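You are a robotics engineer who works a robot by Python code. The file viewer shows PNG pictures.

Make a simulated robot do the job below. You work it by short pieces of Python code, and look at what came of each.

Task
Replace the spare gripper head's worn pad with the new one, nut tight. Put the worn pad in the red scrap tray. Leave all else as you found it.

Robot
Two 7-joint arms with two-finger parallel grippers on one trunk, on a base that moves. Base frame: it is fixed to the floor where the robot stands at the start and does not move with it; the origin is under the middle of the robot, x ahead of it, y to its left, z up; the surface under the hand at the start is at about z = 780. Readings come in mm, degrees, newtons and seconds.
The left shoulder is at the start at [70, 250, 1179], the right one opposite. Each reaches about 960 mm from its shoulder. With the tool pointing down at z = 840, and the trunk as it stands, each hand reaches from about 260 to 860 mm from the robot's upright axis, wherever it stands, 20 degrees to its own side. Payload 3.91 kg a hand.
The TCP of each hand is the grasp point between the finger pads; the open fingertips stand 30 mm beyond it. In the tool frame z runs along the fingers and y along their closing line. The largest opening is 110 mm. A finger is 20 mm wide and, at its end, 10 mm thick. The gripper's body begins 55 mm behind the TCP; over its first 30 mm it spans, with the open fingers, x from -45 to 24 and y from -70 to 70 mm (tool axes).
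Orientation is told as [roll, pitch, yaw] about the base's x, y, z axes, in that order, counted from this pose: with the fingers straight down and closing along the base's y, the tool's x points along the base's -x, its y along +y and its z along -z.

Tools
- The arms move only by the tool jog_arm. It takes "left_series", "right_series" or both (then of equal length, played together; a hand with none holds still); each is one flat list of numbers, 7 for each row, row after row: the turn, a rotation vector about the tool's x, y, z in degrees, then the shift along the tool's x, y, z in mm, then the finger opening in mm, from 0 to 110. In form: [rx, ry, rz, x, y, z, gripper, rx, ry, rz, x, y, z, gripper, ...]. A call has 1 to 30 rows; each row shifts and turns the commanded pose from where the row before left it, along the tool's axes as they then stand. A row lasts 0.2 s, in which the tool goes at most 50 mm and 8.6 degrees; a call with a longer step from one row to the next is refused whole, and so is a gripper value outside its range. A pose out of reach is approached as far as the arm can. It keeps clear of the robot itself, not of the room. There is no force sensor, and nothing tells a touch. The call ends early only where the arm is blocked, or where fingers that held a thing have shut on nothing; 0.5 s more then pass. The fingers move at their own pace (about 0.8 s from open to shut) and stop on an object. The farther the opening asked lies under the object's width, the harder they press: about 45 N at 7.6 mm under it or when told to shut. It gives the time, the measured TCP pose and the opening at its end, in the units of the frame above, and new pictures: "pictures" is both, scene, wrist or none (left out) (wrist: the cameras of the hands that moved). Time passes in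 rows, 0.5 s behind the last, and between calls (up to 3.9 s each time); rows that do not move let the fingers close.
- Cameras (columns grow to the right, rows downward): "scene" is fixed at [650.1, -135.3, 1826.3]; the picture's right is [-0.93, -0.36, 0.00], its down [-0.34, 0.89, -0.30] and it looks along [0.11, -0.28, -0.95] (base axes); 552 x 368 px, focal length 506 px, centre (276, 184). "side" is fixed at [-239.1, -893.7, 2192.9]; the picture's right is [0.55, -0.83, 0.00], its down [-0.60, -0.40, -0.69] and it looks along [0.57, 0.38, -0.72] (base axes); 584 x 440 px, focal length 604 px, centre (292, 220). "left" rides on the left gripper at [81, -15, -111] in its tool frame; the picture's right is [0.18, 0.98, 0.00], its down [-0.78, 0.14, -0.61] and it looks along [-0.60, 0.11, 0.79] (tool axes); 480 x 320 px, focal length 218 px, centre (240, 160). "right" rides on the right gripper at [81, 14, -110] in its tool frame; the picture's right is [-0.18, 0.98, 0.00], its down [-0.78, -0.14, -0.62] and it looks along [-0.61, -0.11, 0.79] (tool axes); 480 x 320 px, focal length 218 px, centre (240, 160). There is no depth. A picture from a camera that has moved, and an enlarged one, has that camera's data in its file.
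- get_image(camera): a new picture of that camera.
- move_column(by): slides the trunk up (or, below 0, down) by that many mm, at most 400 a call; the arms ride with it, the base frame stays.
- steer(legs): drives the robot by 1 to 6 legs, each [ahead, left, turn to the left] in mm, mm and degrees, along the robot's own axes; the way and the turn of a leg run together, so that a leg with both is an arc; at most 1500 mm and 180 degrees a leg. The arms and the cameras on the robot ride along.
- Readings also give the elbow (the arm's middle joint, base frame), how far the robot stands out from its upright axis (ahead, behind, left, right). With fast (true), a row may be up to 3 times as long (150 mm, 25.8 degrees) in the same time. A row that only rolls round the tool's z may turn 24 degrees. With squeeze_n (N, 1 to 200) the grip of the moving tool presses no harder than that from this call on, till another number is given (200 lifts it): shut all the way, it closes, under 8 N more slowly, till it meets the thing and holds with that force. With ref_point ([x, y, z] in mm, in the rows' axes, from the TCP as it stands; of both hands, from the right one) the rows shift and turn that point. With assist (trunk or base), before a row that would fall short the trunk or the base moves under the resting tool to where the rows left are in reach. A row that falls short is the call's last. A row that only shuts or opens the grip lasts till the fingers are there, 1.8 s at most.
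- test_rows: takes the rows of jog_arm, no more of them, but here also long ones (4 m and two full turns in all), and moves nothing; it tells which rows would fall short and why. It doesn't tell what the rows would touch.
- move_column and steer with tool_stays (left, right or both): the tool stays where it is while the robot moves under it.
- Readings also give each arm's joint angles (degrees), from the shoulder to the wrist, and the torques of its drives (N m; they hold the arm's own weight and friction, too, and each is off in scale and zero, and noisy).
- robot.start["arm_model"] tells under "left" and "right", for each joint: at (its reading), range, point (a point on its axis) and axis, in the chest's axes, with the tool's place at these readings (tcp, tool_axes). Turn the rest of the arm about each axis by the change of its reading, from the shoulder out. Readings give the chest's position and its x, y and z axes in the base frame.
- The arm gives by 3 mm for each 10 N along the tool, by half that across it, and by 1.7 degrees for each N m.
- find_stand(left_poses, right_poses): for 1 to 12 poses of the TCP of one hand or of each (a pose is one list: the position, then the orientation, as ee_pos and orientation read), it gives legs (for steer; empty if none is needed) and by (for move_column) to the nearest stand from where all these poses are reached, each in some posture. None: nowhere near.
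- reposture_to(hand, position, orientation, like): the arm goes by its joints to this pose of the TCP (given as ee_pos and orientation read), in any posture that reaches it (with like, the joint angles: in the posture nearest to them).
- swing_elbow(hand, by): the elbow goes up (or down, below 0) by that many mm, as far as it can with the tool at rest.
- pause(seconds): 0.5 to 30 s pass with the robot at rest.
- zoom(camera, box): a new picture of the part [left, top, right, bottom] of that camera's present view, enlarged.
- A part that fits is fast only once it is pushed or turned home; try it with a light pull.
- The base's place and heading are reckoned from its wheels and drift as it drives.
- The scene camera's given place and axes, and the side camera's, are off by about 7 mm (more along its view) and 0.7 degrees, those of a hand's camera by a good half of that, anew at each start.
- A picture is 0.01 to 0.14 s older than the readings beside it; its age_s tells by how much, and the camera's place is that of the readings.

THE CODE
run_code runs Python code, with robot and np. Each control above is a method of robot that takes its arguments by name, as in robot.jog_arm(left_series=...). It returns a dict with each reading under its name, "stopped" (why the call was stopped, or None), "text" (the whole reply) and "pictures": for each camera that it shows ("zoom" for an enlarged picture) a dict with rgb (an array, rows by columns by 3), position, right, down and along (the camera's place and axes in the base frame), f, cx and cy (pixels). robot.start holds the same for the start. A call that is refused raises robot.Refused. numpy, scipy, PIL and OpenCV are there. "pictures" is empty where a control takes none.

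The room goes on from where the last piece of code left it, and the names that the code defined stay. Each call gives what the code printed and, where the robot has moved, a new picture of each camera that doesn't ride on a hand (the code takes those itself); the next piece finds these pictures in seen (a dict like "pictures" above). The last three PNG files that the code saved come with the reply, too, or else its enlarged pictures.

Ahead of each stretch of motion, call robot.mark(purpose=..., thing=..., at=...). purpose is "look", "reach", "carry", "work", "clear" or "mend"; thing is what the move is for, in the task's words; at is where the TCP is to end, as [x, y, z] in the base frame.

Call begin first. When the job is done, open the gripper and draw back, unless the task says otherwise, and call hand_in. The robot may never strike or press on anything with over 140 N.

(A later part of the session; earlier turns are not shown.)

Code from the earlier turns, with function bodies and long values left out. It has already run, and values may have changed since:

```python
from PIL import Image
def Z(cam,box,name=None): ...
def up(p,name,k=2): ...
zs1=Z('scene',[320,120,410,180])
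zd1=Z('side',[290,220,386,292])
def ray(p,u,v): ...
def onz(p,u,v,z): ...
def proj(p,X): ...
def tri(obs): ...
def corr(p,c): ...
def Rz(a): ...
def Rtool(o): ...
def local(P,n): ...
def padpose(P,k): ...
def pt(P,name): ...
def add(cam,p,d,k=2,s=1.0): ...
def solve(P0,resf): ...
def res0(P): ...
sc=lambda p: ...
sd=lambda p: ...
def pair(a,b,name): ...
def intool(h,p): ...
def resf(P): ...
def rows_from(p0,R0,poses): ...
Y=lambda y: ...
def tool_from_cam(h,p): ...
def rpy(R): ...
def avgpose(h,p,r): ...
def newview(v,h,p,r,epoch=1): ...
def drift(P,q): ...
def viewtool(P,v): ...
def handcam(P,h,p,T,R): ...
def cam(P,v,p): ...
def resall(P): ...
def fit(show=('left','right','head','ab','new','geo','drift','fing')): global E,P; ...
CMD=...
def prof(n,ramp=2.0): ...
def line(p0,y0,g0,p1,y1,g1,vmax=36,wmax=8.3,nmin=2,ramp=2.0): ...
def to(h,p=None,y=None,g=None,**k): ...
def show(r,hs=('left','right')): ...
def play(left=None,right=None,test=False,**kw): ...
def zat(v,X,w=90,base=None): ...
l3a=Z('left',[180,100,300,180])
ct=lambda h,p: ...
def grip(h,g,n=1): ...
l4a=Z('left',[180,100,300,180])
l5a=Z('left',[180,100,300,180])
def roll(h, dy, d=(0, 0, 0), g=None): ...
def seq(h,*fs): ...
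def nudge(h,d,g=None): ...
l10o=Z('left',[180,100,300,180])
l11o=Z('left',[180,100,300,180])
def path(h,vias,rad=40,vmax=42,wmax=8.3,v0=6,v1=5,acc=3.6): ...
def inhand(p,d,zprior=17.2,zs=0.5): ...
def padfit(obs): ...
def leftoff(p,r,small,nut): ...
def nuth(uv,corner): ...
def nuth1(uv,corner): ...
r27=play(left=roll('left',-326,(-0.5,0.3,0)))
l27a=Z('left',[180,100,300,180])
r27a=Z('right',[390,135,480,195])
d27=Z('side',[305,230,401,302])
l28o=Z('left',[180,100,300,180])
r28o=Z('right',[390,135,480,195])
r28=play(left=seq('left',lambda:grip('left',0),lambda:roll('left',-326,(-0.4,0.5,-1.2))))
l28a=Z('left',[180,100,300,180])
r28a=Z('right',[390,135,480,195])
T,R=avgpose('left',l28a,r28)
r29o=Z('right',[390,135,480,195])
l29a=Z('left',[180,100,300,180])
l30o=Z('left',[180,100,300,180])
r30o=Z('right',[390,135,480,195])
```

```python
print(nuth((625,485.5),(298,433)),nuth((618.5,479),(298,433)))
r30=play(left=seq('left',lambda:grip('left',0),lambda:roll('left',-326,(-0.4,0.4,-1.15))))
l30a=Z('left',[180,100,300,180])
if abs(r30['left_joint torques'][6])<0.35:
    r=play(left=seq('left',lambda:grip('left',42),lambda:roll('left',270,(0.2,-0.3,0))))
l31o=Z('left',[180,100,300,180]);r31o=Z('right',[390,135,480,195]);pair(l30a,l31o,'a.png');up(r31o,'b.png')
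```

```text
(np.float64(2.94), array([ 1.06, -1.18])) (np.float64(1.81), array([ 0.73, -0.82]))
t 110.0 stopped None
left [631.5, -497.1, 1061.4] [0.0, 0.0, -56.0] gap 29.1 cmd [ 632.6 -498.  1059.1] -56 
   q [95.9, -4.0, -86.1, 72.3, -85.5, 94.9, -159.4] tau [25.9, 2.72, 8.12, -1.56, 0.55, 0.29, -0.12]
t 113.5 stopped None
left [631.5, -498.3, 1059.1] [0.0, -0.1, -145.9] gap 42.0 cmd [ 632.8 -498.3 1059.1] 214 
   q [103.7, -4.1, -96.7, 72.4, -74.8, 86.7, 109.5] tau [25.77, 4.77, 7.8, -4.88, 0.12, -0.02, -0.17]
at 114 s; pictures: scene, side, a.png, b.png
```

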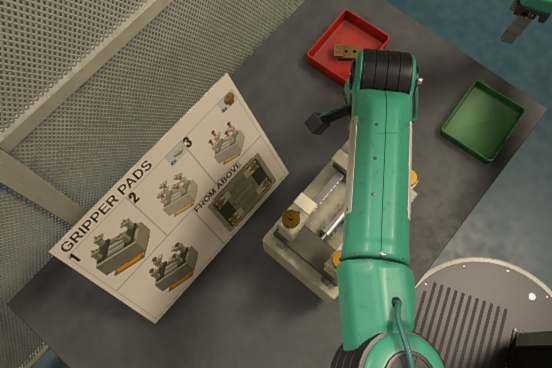

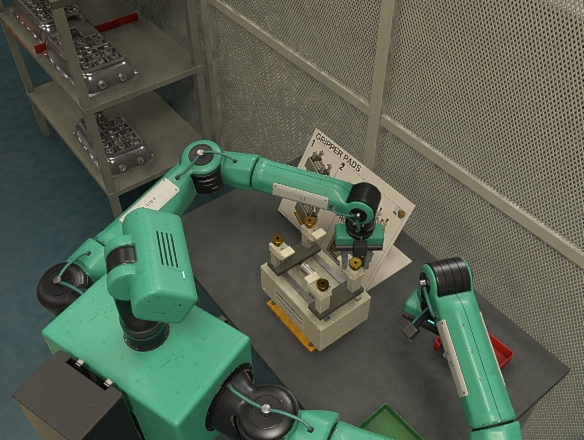

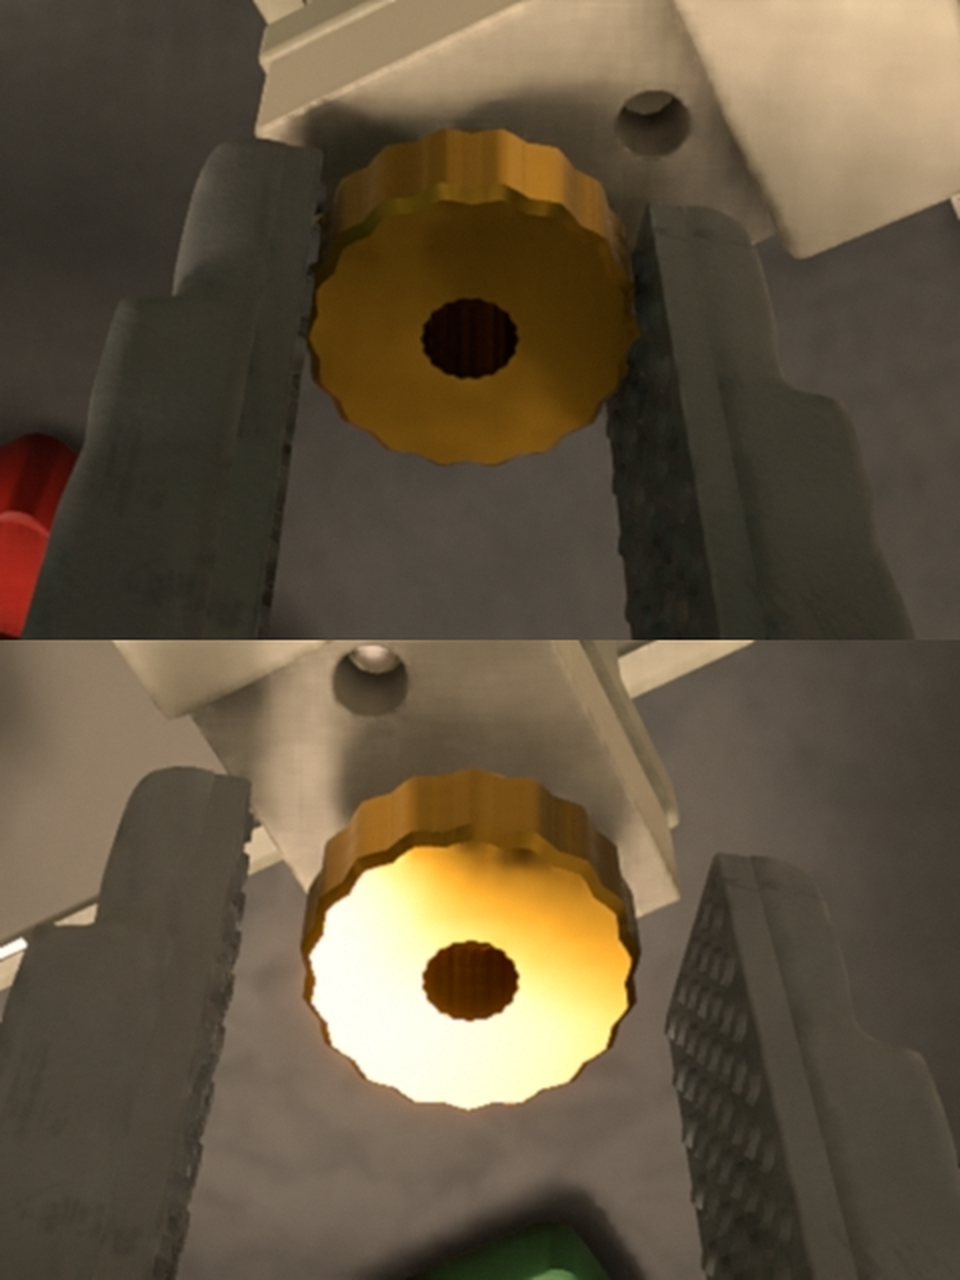

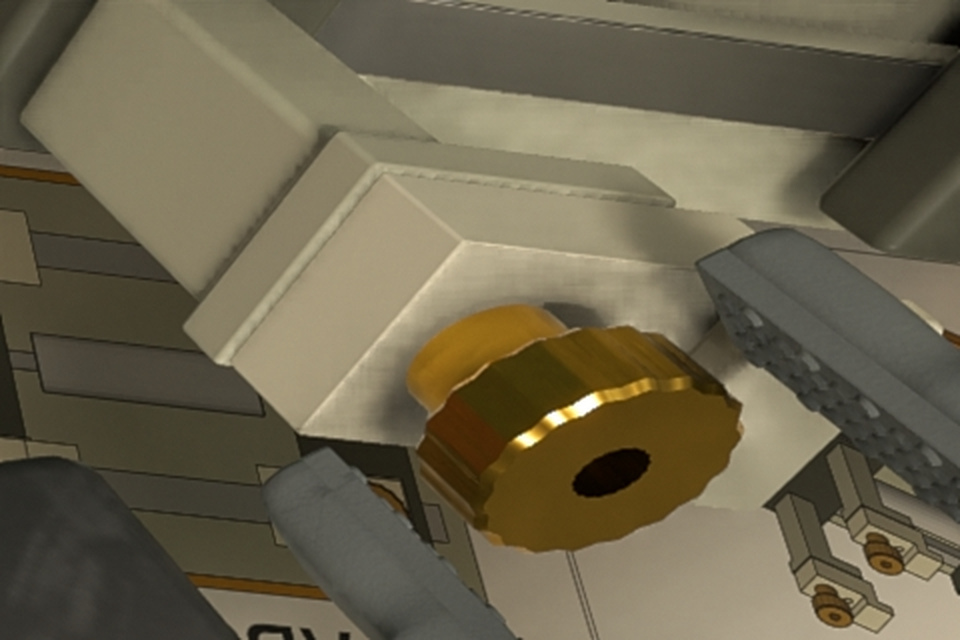

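```python
print(nuth((611.5,472.5),(298,433)))
d31=Z('side',[290,220,386,292])
def slow(h,dy,n):
    p,_,y,g=CMD[h];return [(p,y+dy*(i+1)/n,g) for i in range(n)]
r=play(left=seq('left',lambda:grip('left',0),lambda:roll('left',-118,(-0.2,0.3,-0.6)),lambda:slow('left',-16,2)))
LL=[Z('left',[180,100,300,180])]
for i in range(5):
    if abs(r['left_joint torques'][6]+0.1)>0.25: break
    r=play(left=slow('left',-16,2));LL.append(Z('left',[180,100,300,180]))
pair(LL[0],LL[-1],'a.png');r32=Z('right',[390,135,480,195]);up(r32,'b.png')
```

```text
(np.float64(0.62), array([ 0.63, -0.7 ]))
t 116.2 stopped None
left [631.6, -496.9, 1059.6] [0.0, -0.1, 80.2] gap 29.0 cmd [ 632.6 -498.  1058.5] 80.0 
   q [98.7, -3.8, -89.9, 72.4, -81.8, 92.1, -23.4] tau [25.47, 3.19, 7.54, -3.33, 0.33, 0.39, -0.07]
t 117.0 stopped None
left [631.7, -497.0, 1059.6] [0.0, -0.2, 64.6] gap 29.0 cmd [ 632.6 -498.  1058.5] 64.0 
   q [98.3, -4.0, -89.4, 72.2, -82.4, 92.6, -38.9] tau [24.68, 1.88, 7.99, -3.15, 0.25, -0.32, -0.48]
at 117 s; pictures: scene, side, a.png, b.png
```

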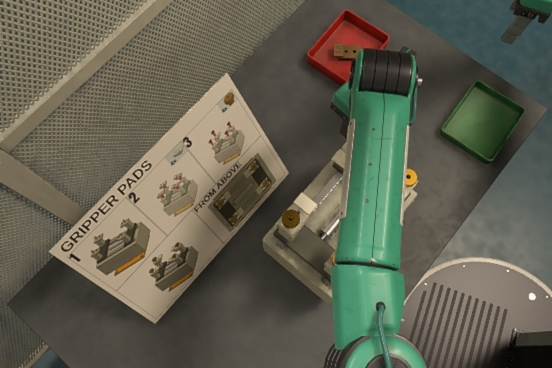

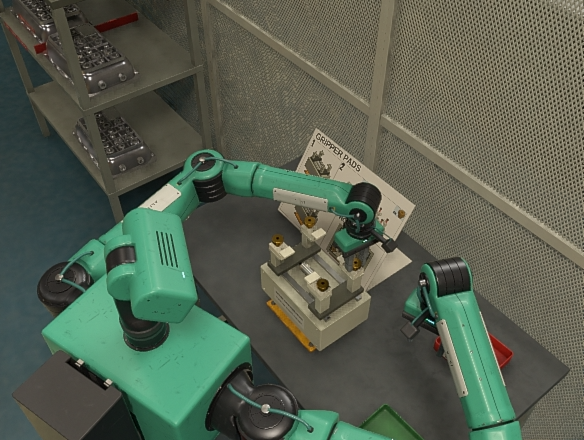

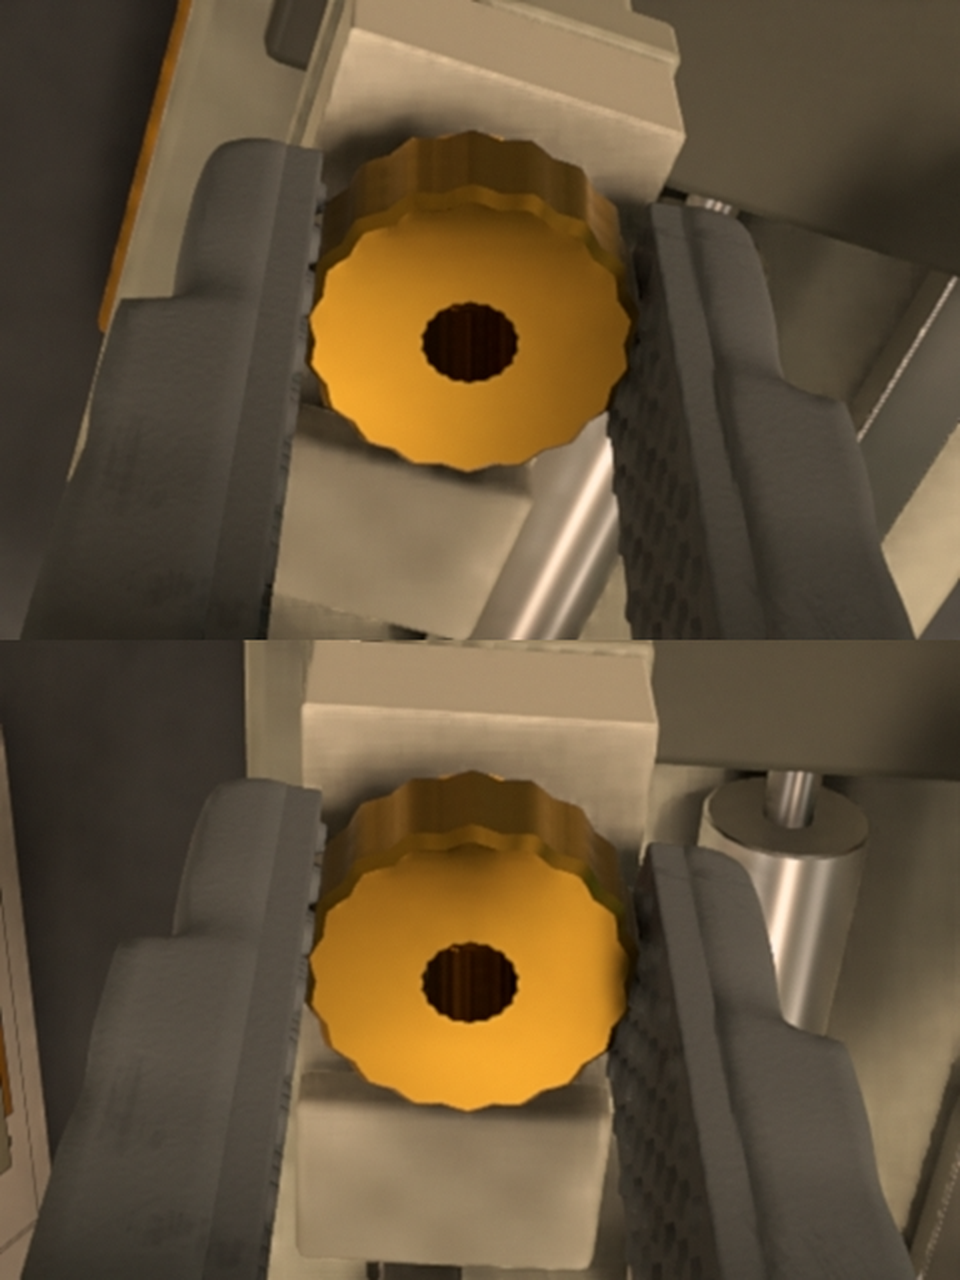

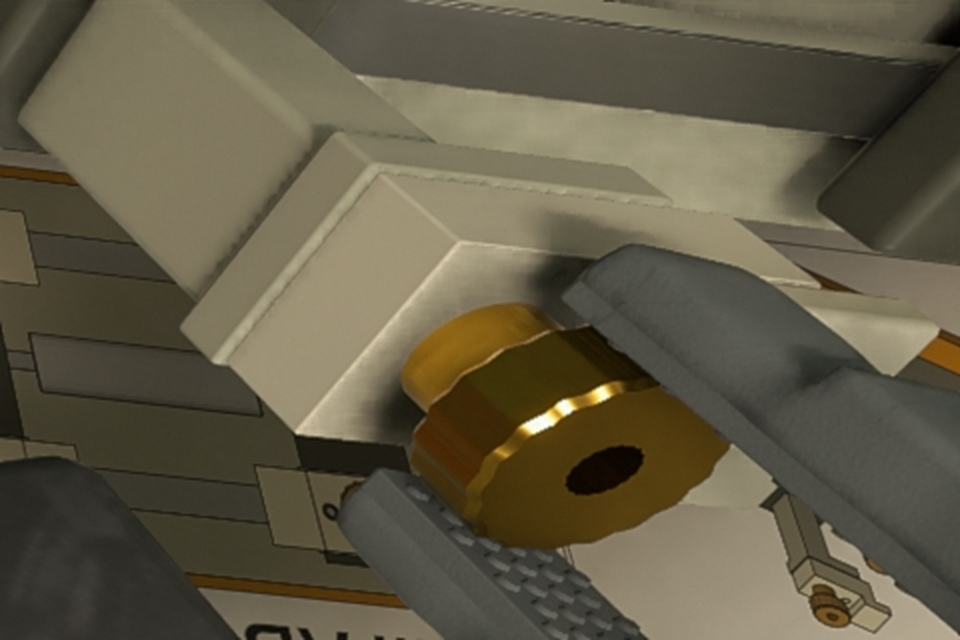

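```python
r33=play(left=slow('left',-12,2));LL.append(Z('left',[180,100,300,180]))
pair(LL[-2],LL[-1],'a.png')
```

```text
t 117.7 stopped None
left [631.7, -497.0, 1059.6] [0.0, -0.4, 52.2] gap 28.4 cmd [ 632.6 -498.  1058.5] 52.0 
   q [98.0, -3.9, -89.0, 72.4, -82.9, 92.9, -51.2] tau [24.87, 3.3, 7.94, -2.63, 0.35, 0.15, -0.13]
at 118 s; pictures: scene, side, a.png
```

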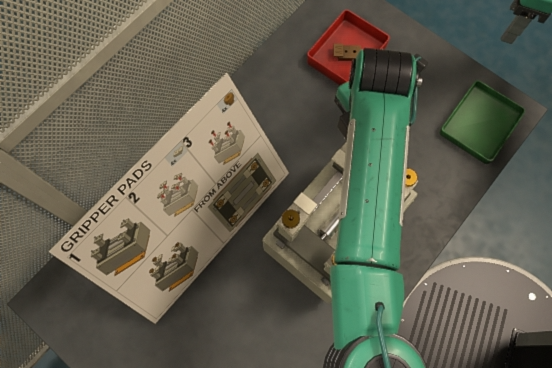

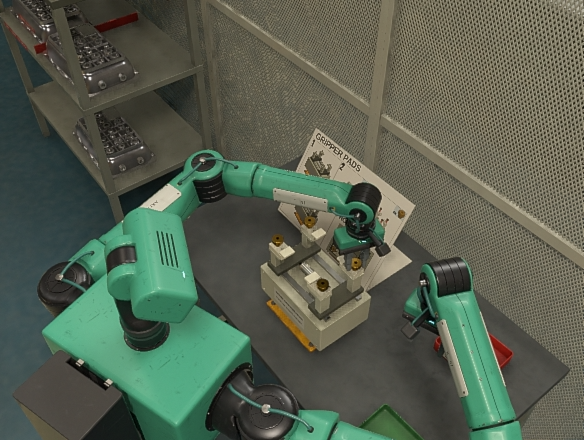

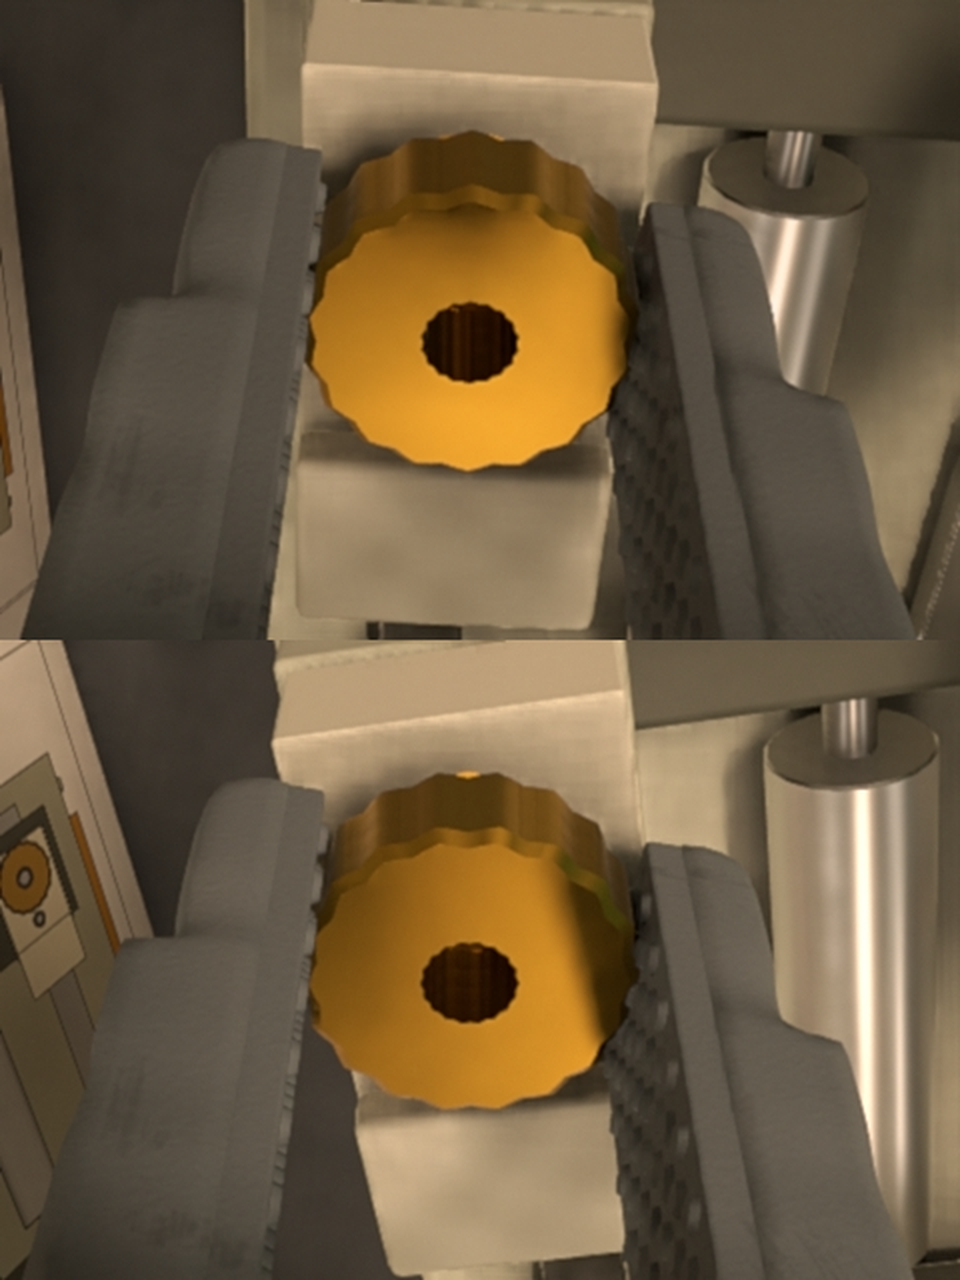

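```python
import cv2
from scipy.ndimage import map_coordinates
def phase(p):
    im=p['rgb'].astype(float);g=im[...,0]+im[...,1]
    sub=g[140:205,200:270];thr=(np.percentile(sub,10)+np.percentile(sub,70))/2
    m=(sub<thr).astype(np.uint8);n,lab,stt,cen=cv2.connectedComponentsWithStats(m);k=lab[32,35]
    u,v=cen[k]+[200.5,140.5]
    c=ct('left',p);C=onz(c,u,v,17.3)
    th=np.radians(np.arange(110,250,0.5));rs=np.arange(13.2,16.5,0.04)
    X=C+np.stack([np.cos(th)[:,None]*rs,np.sin(th)[:,None]*rs,np.zeros((len(th),len(rs)))],-1)
    uv=proj(c,X)-.5;f=im[...,0]-im[...,2]
    V=map_coordinates(f,[uv[...,1],uv[...,0]],order=1)
    a=V[:,:10].mean(1,keepdims=True);b=V[:,-10:].mean(1,keepdims=True)
    e=rs[0]+0.04*np.clip((V-b)/(a-b),0,1).sum(1)
    best=None
    for N in(18,):
        A=np.stack([np.ones_like(th),np.cos(th),np.sin(th),np.cos(2*th),np.sin(2*th),np.cos(N*(th-np.pi)),np.sin(N*(th-np.pi))],1)
        x=np.linalg.lstsq(A,e,rcond=None)[0]
    return round(np.degrees(np.arctan2(x[-1],x[-2]))/N,2),round(np.hypot(*x[-2:]),3),round(u*2,1),round(v*2,1)
for nm,p,y in[('orig',l3a,-58.2),('orig gripped',l4a,-58.2),('after128',l5a,69.95),('open',l31o,214.1),('a',LL[0],80.2),('b',LL[1],64.6),('c',LL[2],52.2)]:
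    ph=phase(p);print(nm,ph,'world',round((y-ph[0])%20,2))
```

```text
orig (np.float64(0.86), np.float64(0.263), np.float64(465.6), np.float64(348.2)) world 0.94
orig gripped (np.float64(0.77), np.float64(0.261), np.float64(469.1), np.float64(348.1)) world 1.03
after128 (np.float64(0.6), np.float64(0.263), np.float64(468.7), np.float64(348.7)) world 9.35
open (np.float64(-8.27), np.float64(0.121), np.float64(471.0), np.float64(340.5)) world 2.37
a (np.float64(-8.72), np.float64(0.247), np.float64(470.4), np.float64(342.2)) world 8.92
b (np.float64(-8.92), np.float64(0.252), np.float64(469.8), np.float64(342.2)) world 13.52
c (np.float64(-0.57), np.float64(0.246), np.float64(469.4), np.float64(342.9)) world 12.77
at 118 s; pictures: none, as the robot has not moved
```

```python
r34=play(left=slow('left',-4,2));LL.append(Z('left',[180,100,300,180]))
ph=phase(LL[-1]);print(ph,'world',(r34['left_orientation'][2]-ph[0])%20)
r34a=Z('right',[390,135,480,195]);pair(LL[-1],r34a,'a.png')
```

```text
t 118.3 stopped None
left [631.9, -497.0, 1059.6] [0.3, 0.2, 48.5] gap 28.3 cmd [ 632.6 -498.  1058.5] 48.0 
   q [97.8, -3.9, -88.7, 72.1, -82.8, 93.0, -55.0] tau [25.39, 3.13, 7.72, -3.07, 0.35, -0.04, -0.38]
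(np.float64(-3.72), np.float64(0.22), np.float64(470.0), np.float64(342.4)) world 12.219999999999999
at 118 s; pictures: scene, side, a.png
```

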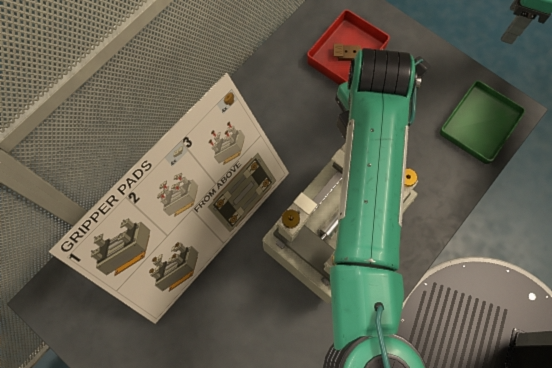

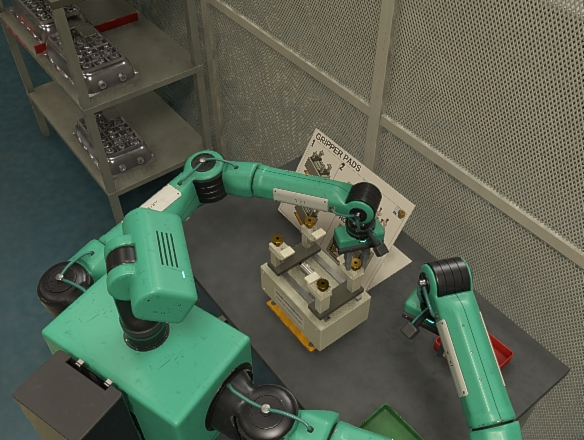

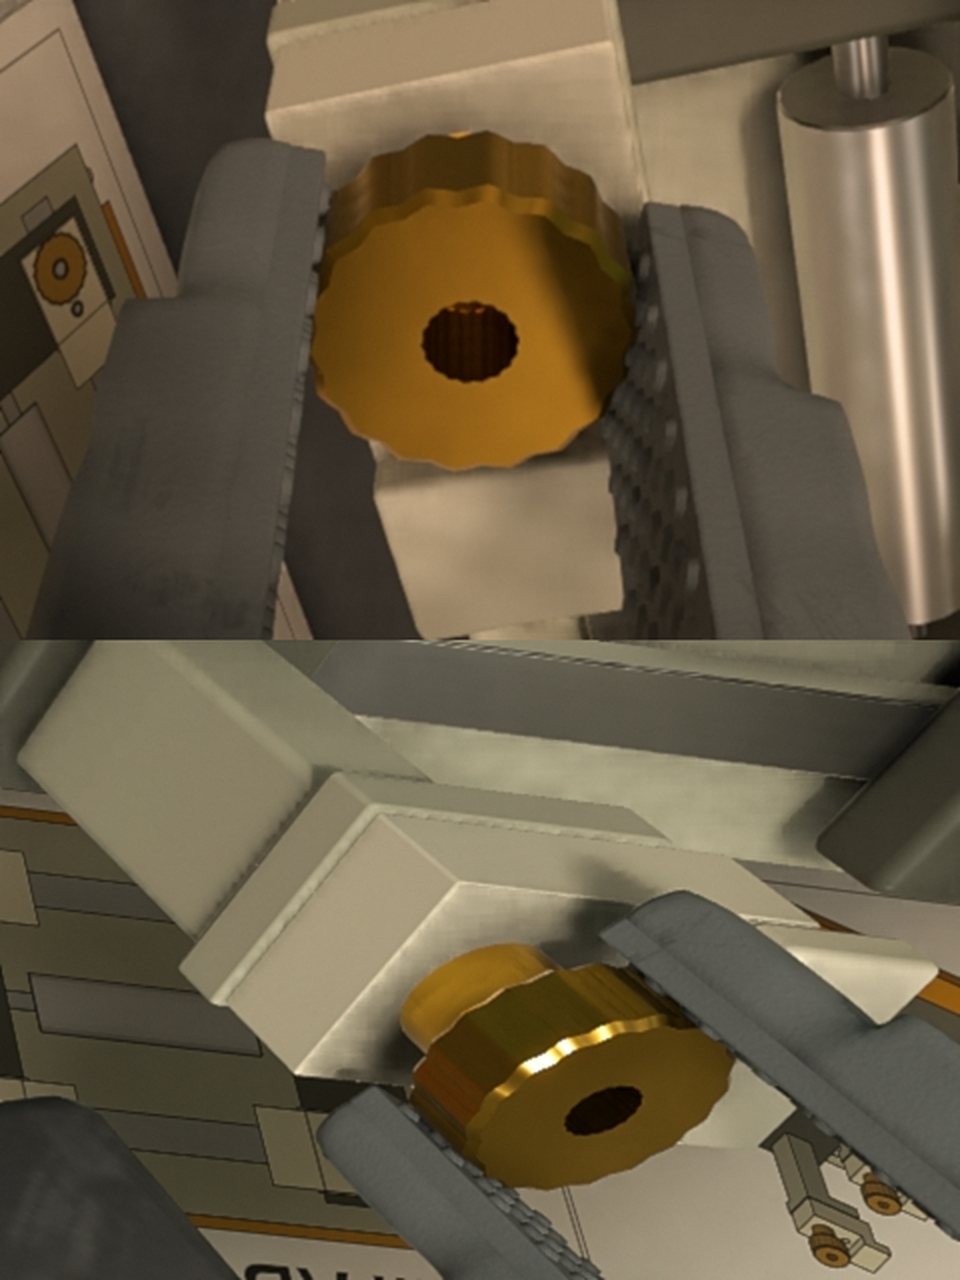

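```python
print(nuth((603.5,470.5),(294,434)))
d34=Z('side',[290,220,386,292])
def crop(p,b,k=5): 
    im=Image.fromarray(p['rgb']).crop(b);return np.array(im.resize((im.width*k,im.height*k),Image.LANCZOS))
b=(340,220,460,380)
Image.fromarray(np.concatenate([crop(zd1,b),crop(d34,b)],1)).save('a.png')
def bore(p,u,v,w=18):
    g=p['rgb'].astype(float)[v-w:v+w,u-w:u+w,:2].sum(-1);lo=np.percentile(g,8);hi=np.percentile(g,60)
    m=g<(lo+hi)/2;n,lab,stt,cen=cv2.connectedComponentsWithStats(m.astype(np.uint8));return cen[lab[w,w]]+[u-w,v-w]
print(bore(zd1,399,259),bore(d31,399,259),bore(d34,399,259))
```

```text
(np.float64(0.0), array([ 0.93, -1.03]))
[398.84 259.8 ] [398.93 259.06] [403.56 263.3 ]
at 118 s; pictures: a.png
```

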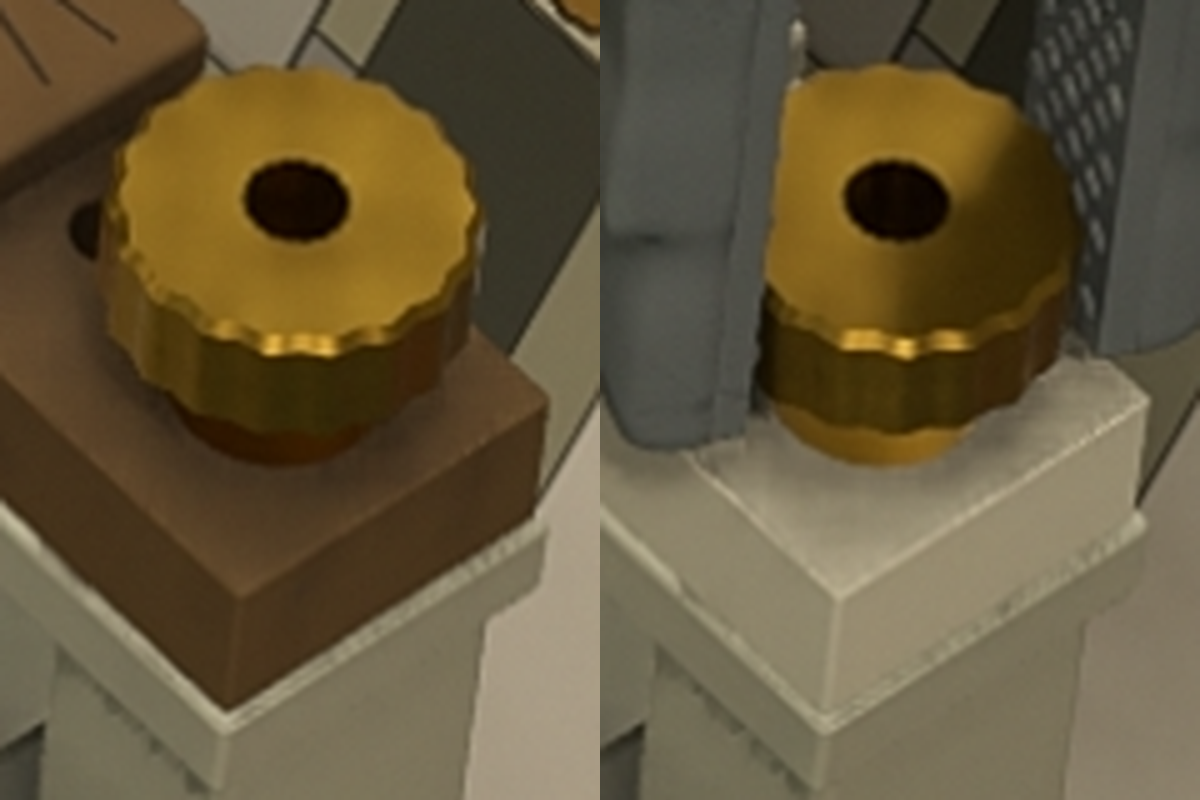

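```python
robot.mark(purpose='clear',thing='the nut',at=[520,-240,1170])
p0=CMD['left'][0]
w=seq('left',lambda:grip('left',50),lambda:path('left',[([p0[0],p0[1],1115],48,50),([520,-240,1170],20,80)],rad=40,v0=9,acc=4))
play(left=w,test=True)
r35=play(left=w)
s35=Z('scene',[255,120,435,310]);up(s35,'a.png')
d35=Z('side',[290,220,386,292]);up(d35,'b.png');print(bore(zd1,399,259),bore(d35,399,259))
s35b=Z('scene',[320,120,410,180]);print(bore(zs1,236,120,26),bore(s35b,236,120,26))
up(Z('scene',[290,0,540,170]),'c.png')
```

```text
13 every row is in reach
t 121.7 stopped None
left [517.9, -239.1, 1169.9] [0.0, -0.2, 20.1] gap 79.1 cmd [ 520. -240. 1170.] 20.0 
   q [107.3, 34.7, -79.9, 114.3, -68.8, 101.6, -76.8] tau [20.15, 0.66, 7.47, -5.14, 0.27, -0.06, -0.02]
[398.84 259.8 ] [398.86 259.77]
[235.79 119.46] [235.75 119.47]
at 122 s; pictures: scene, side, a.png, b.png, c.png
```

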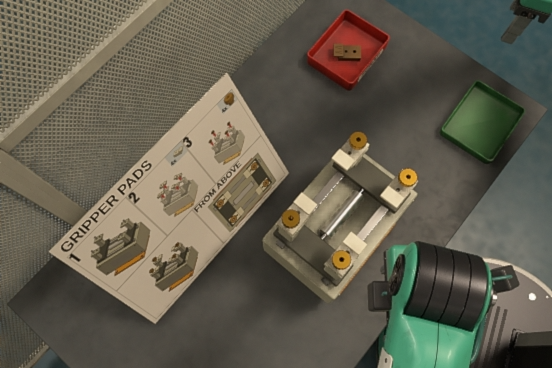

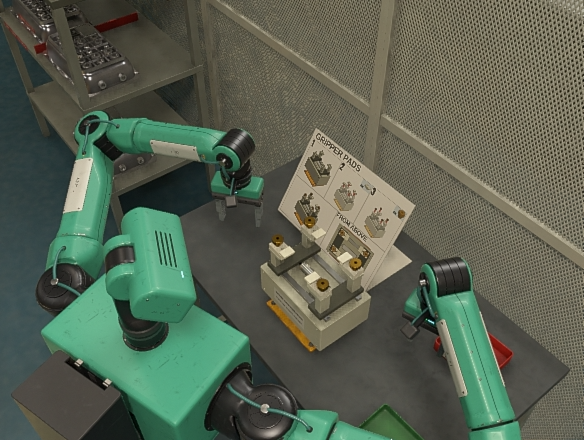

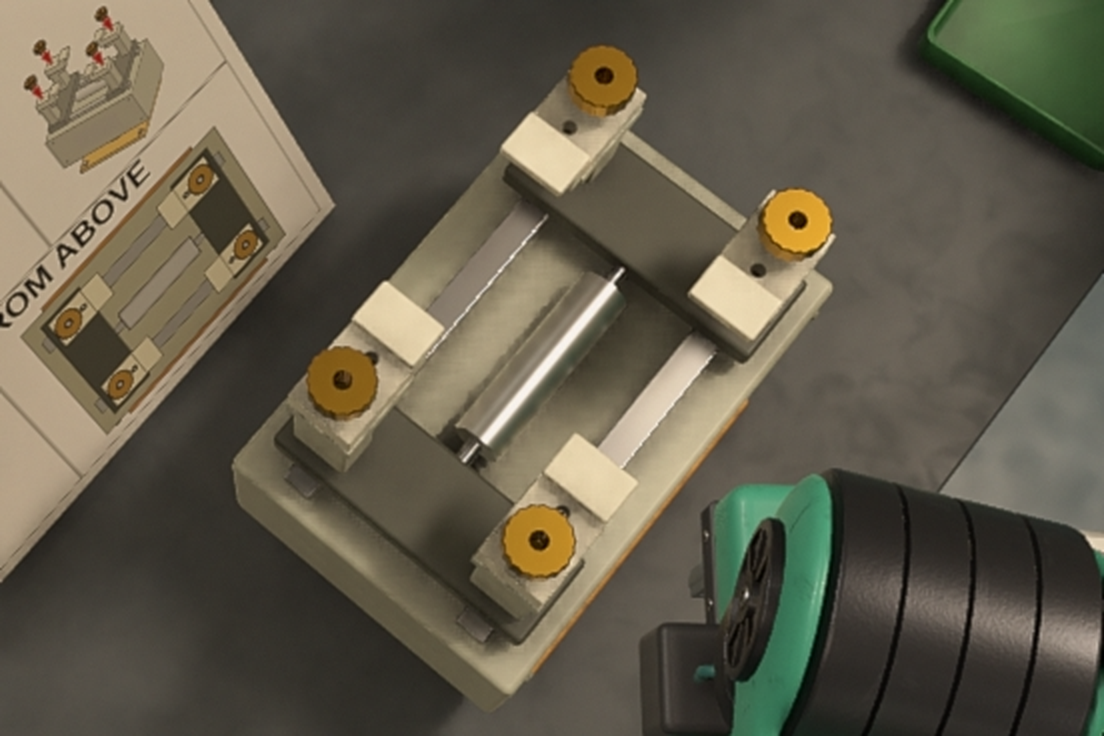

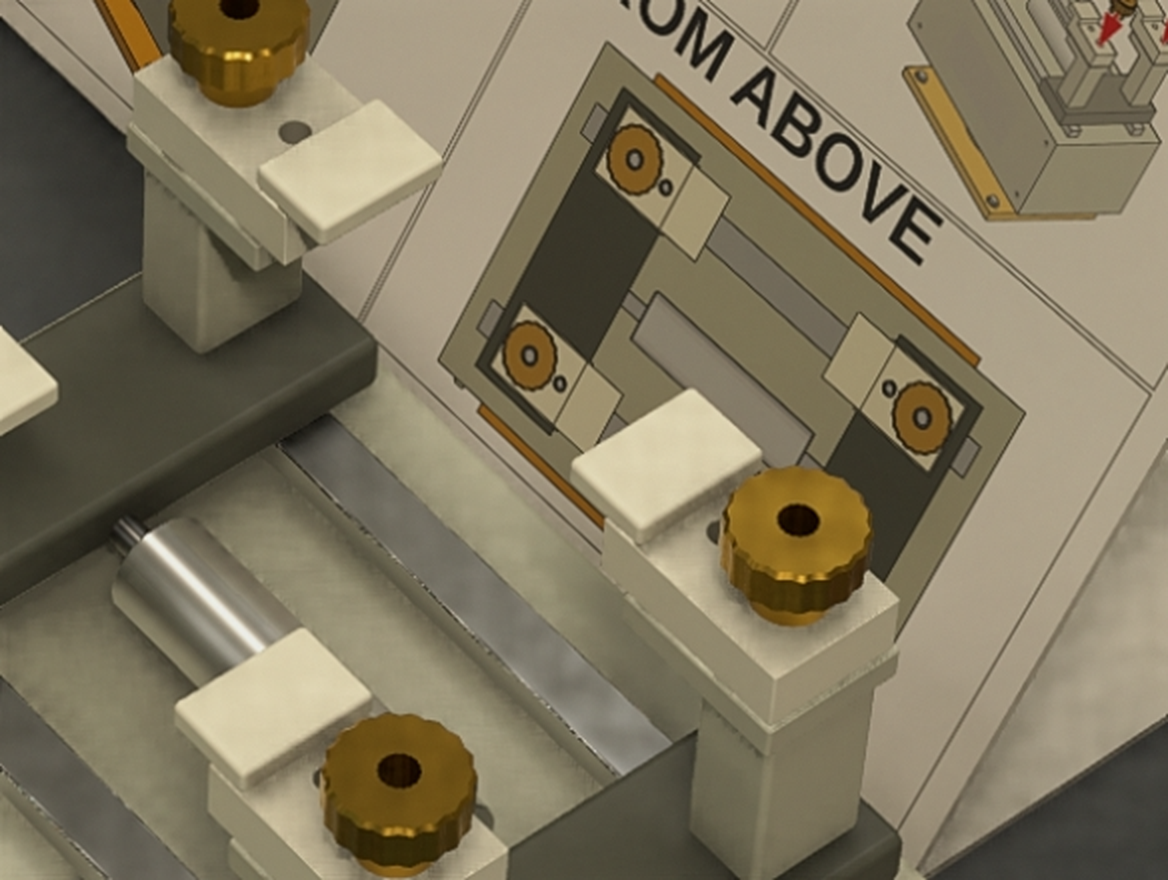

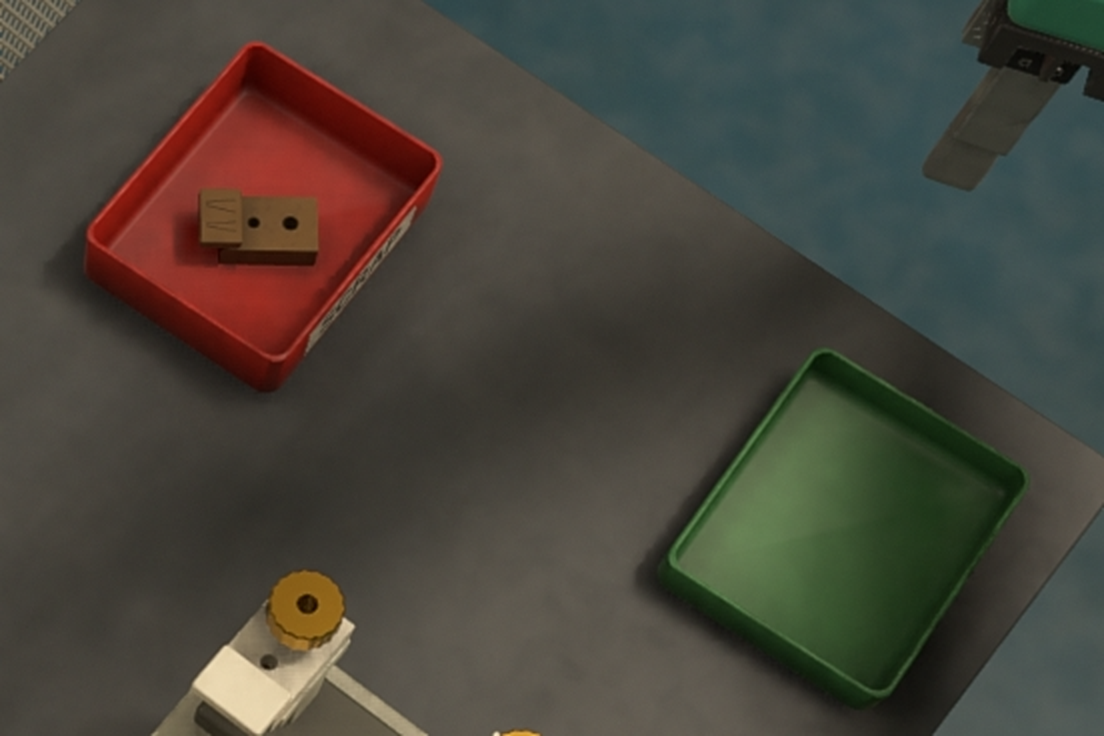

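Request:
hand_in()

```text
Handed in.
```

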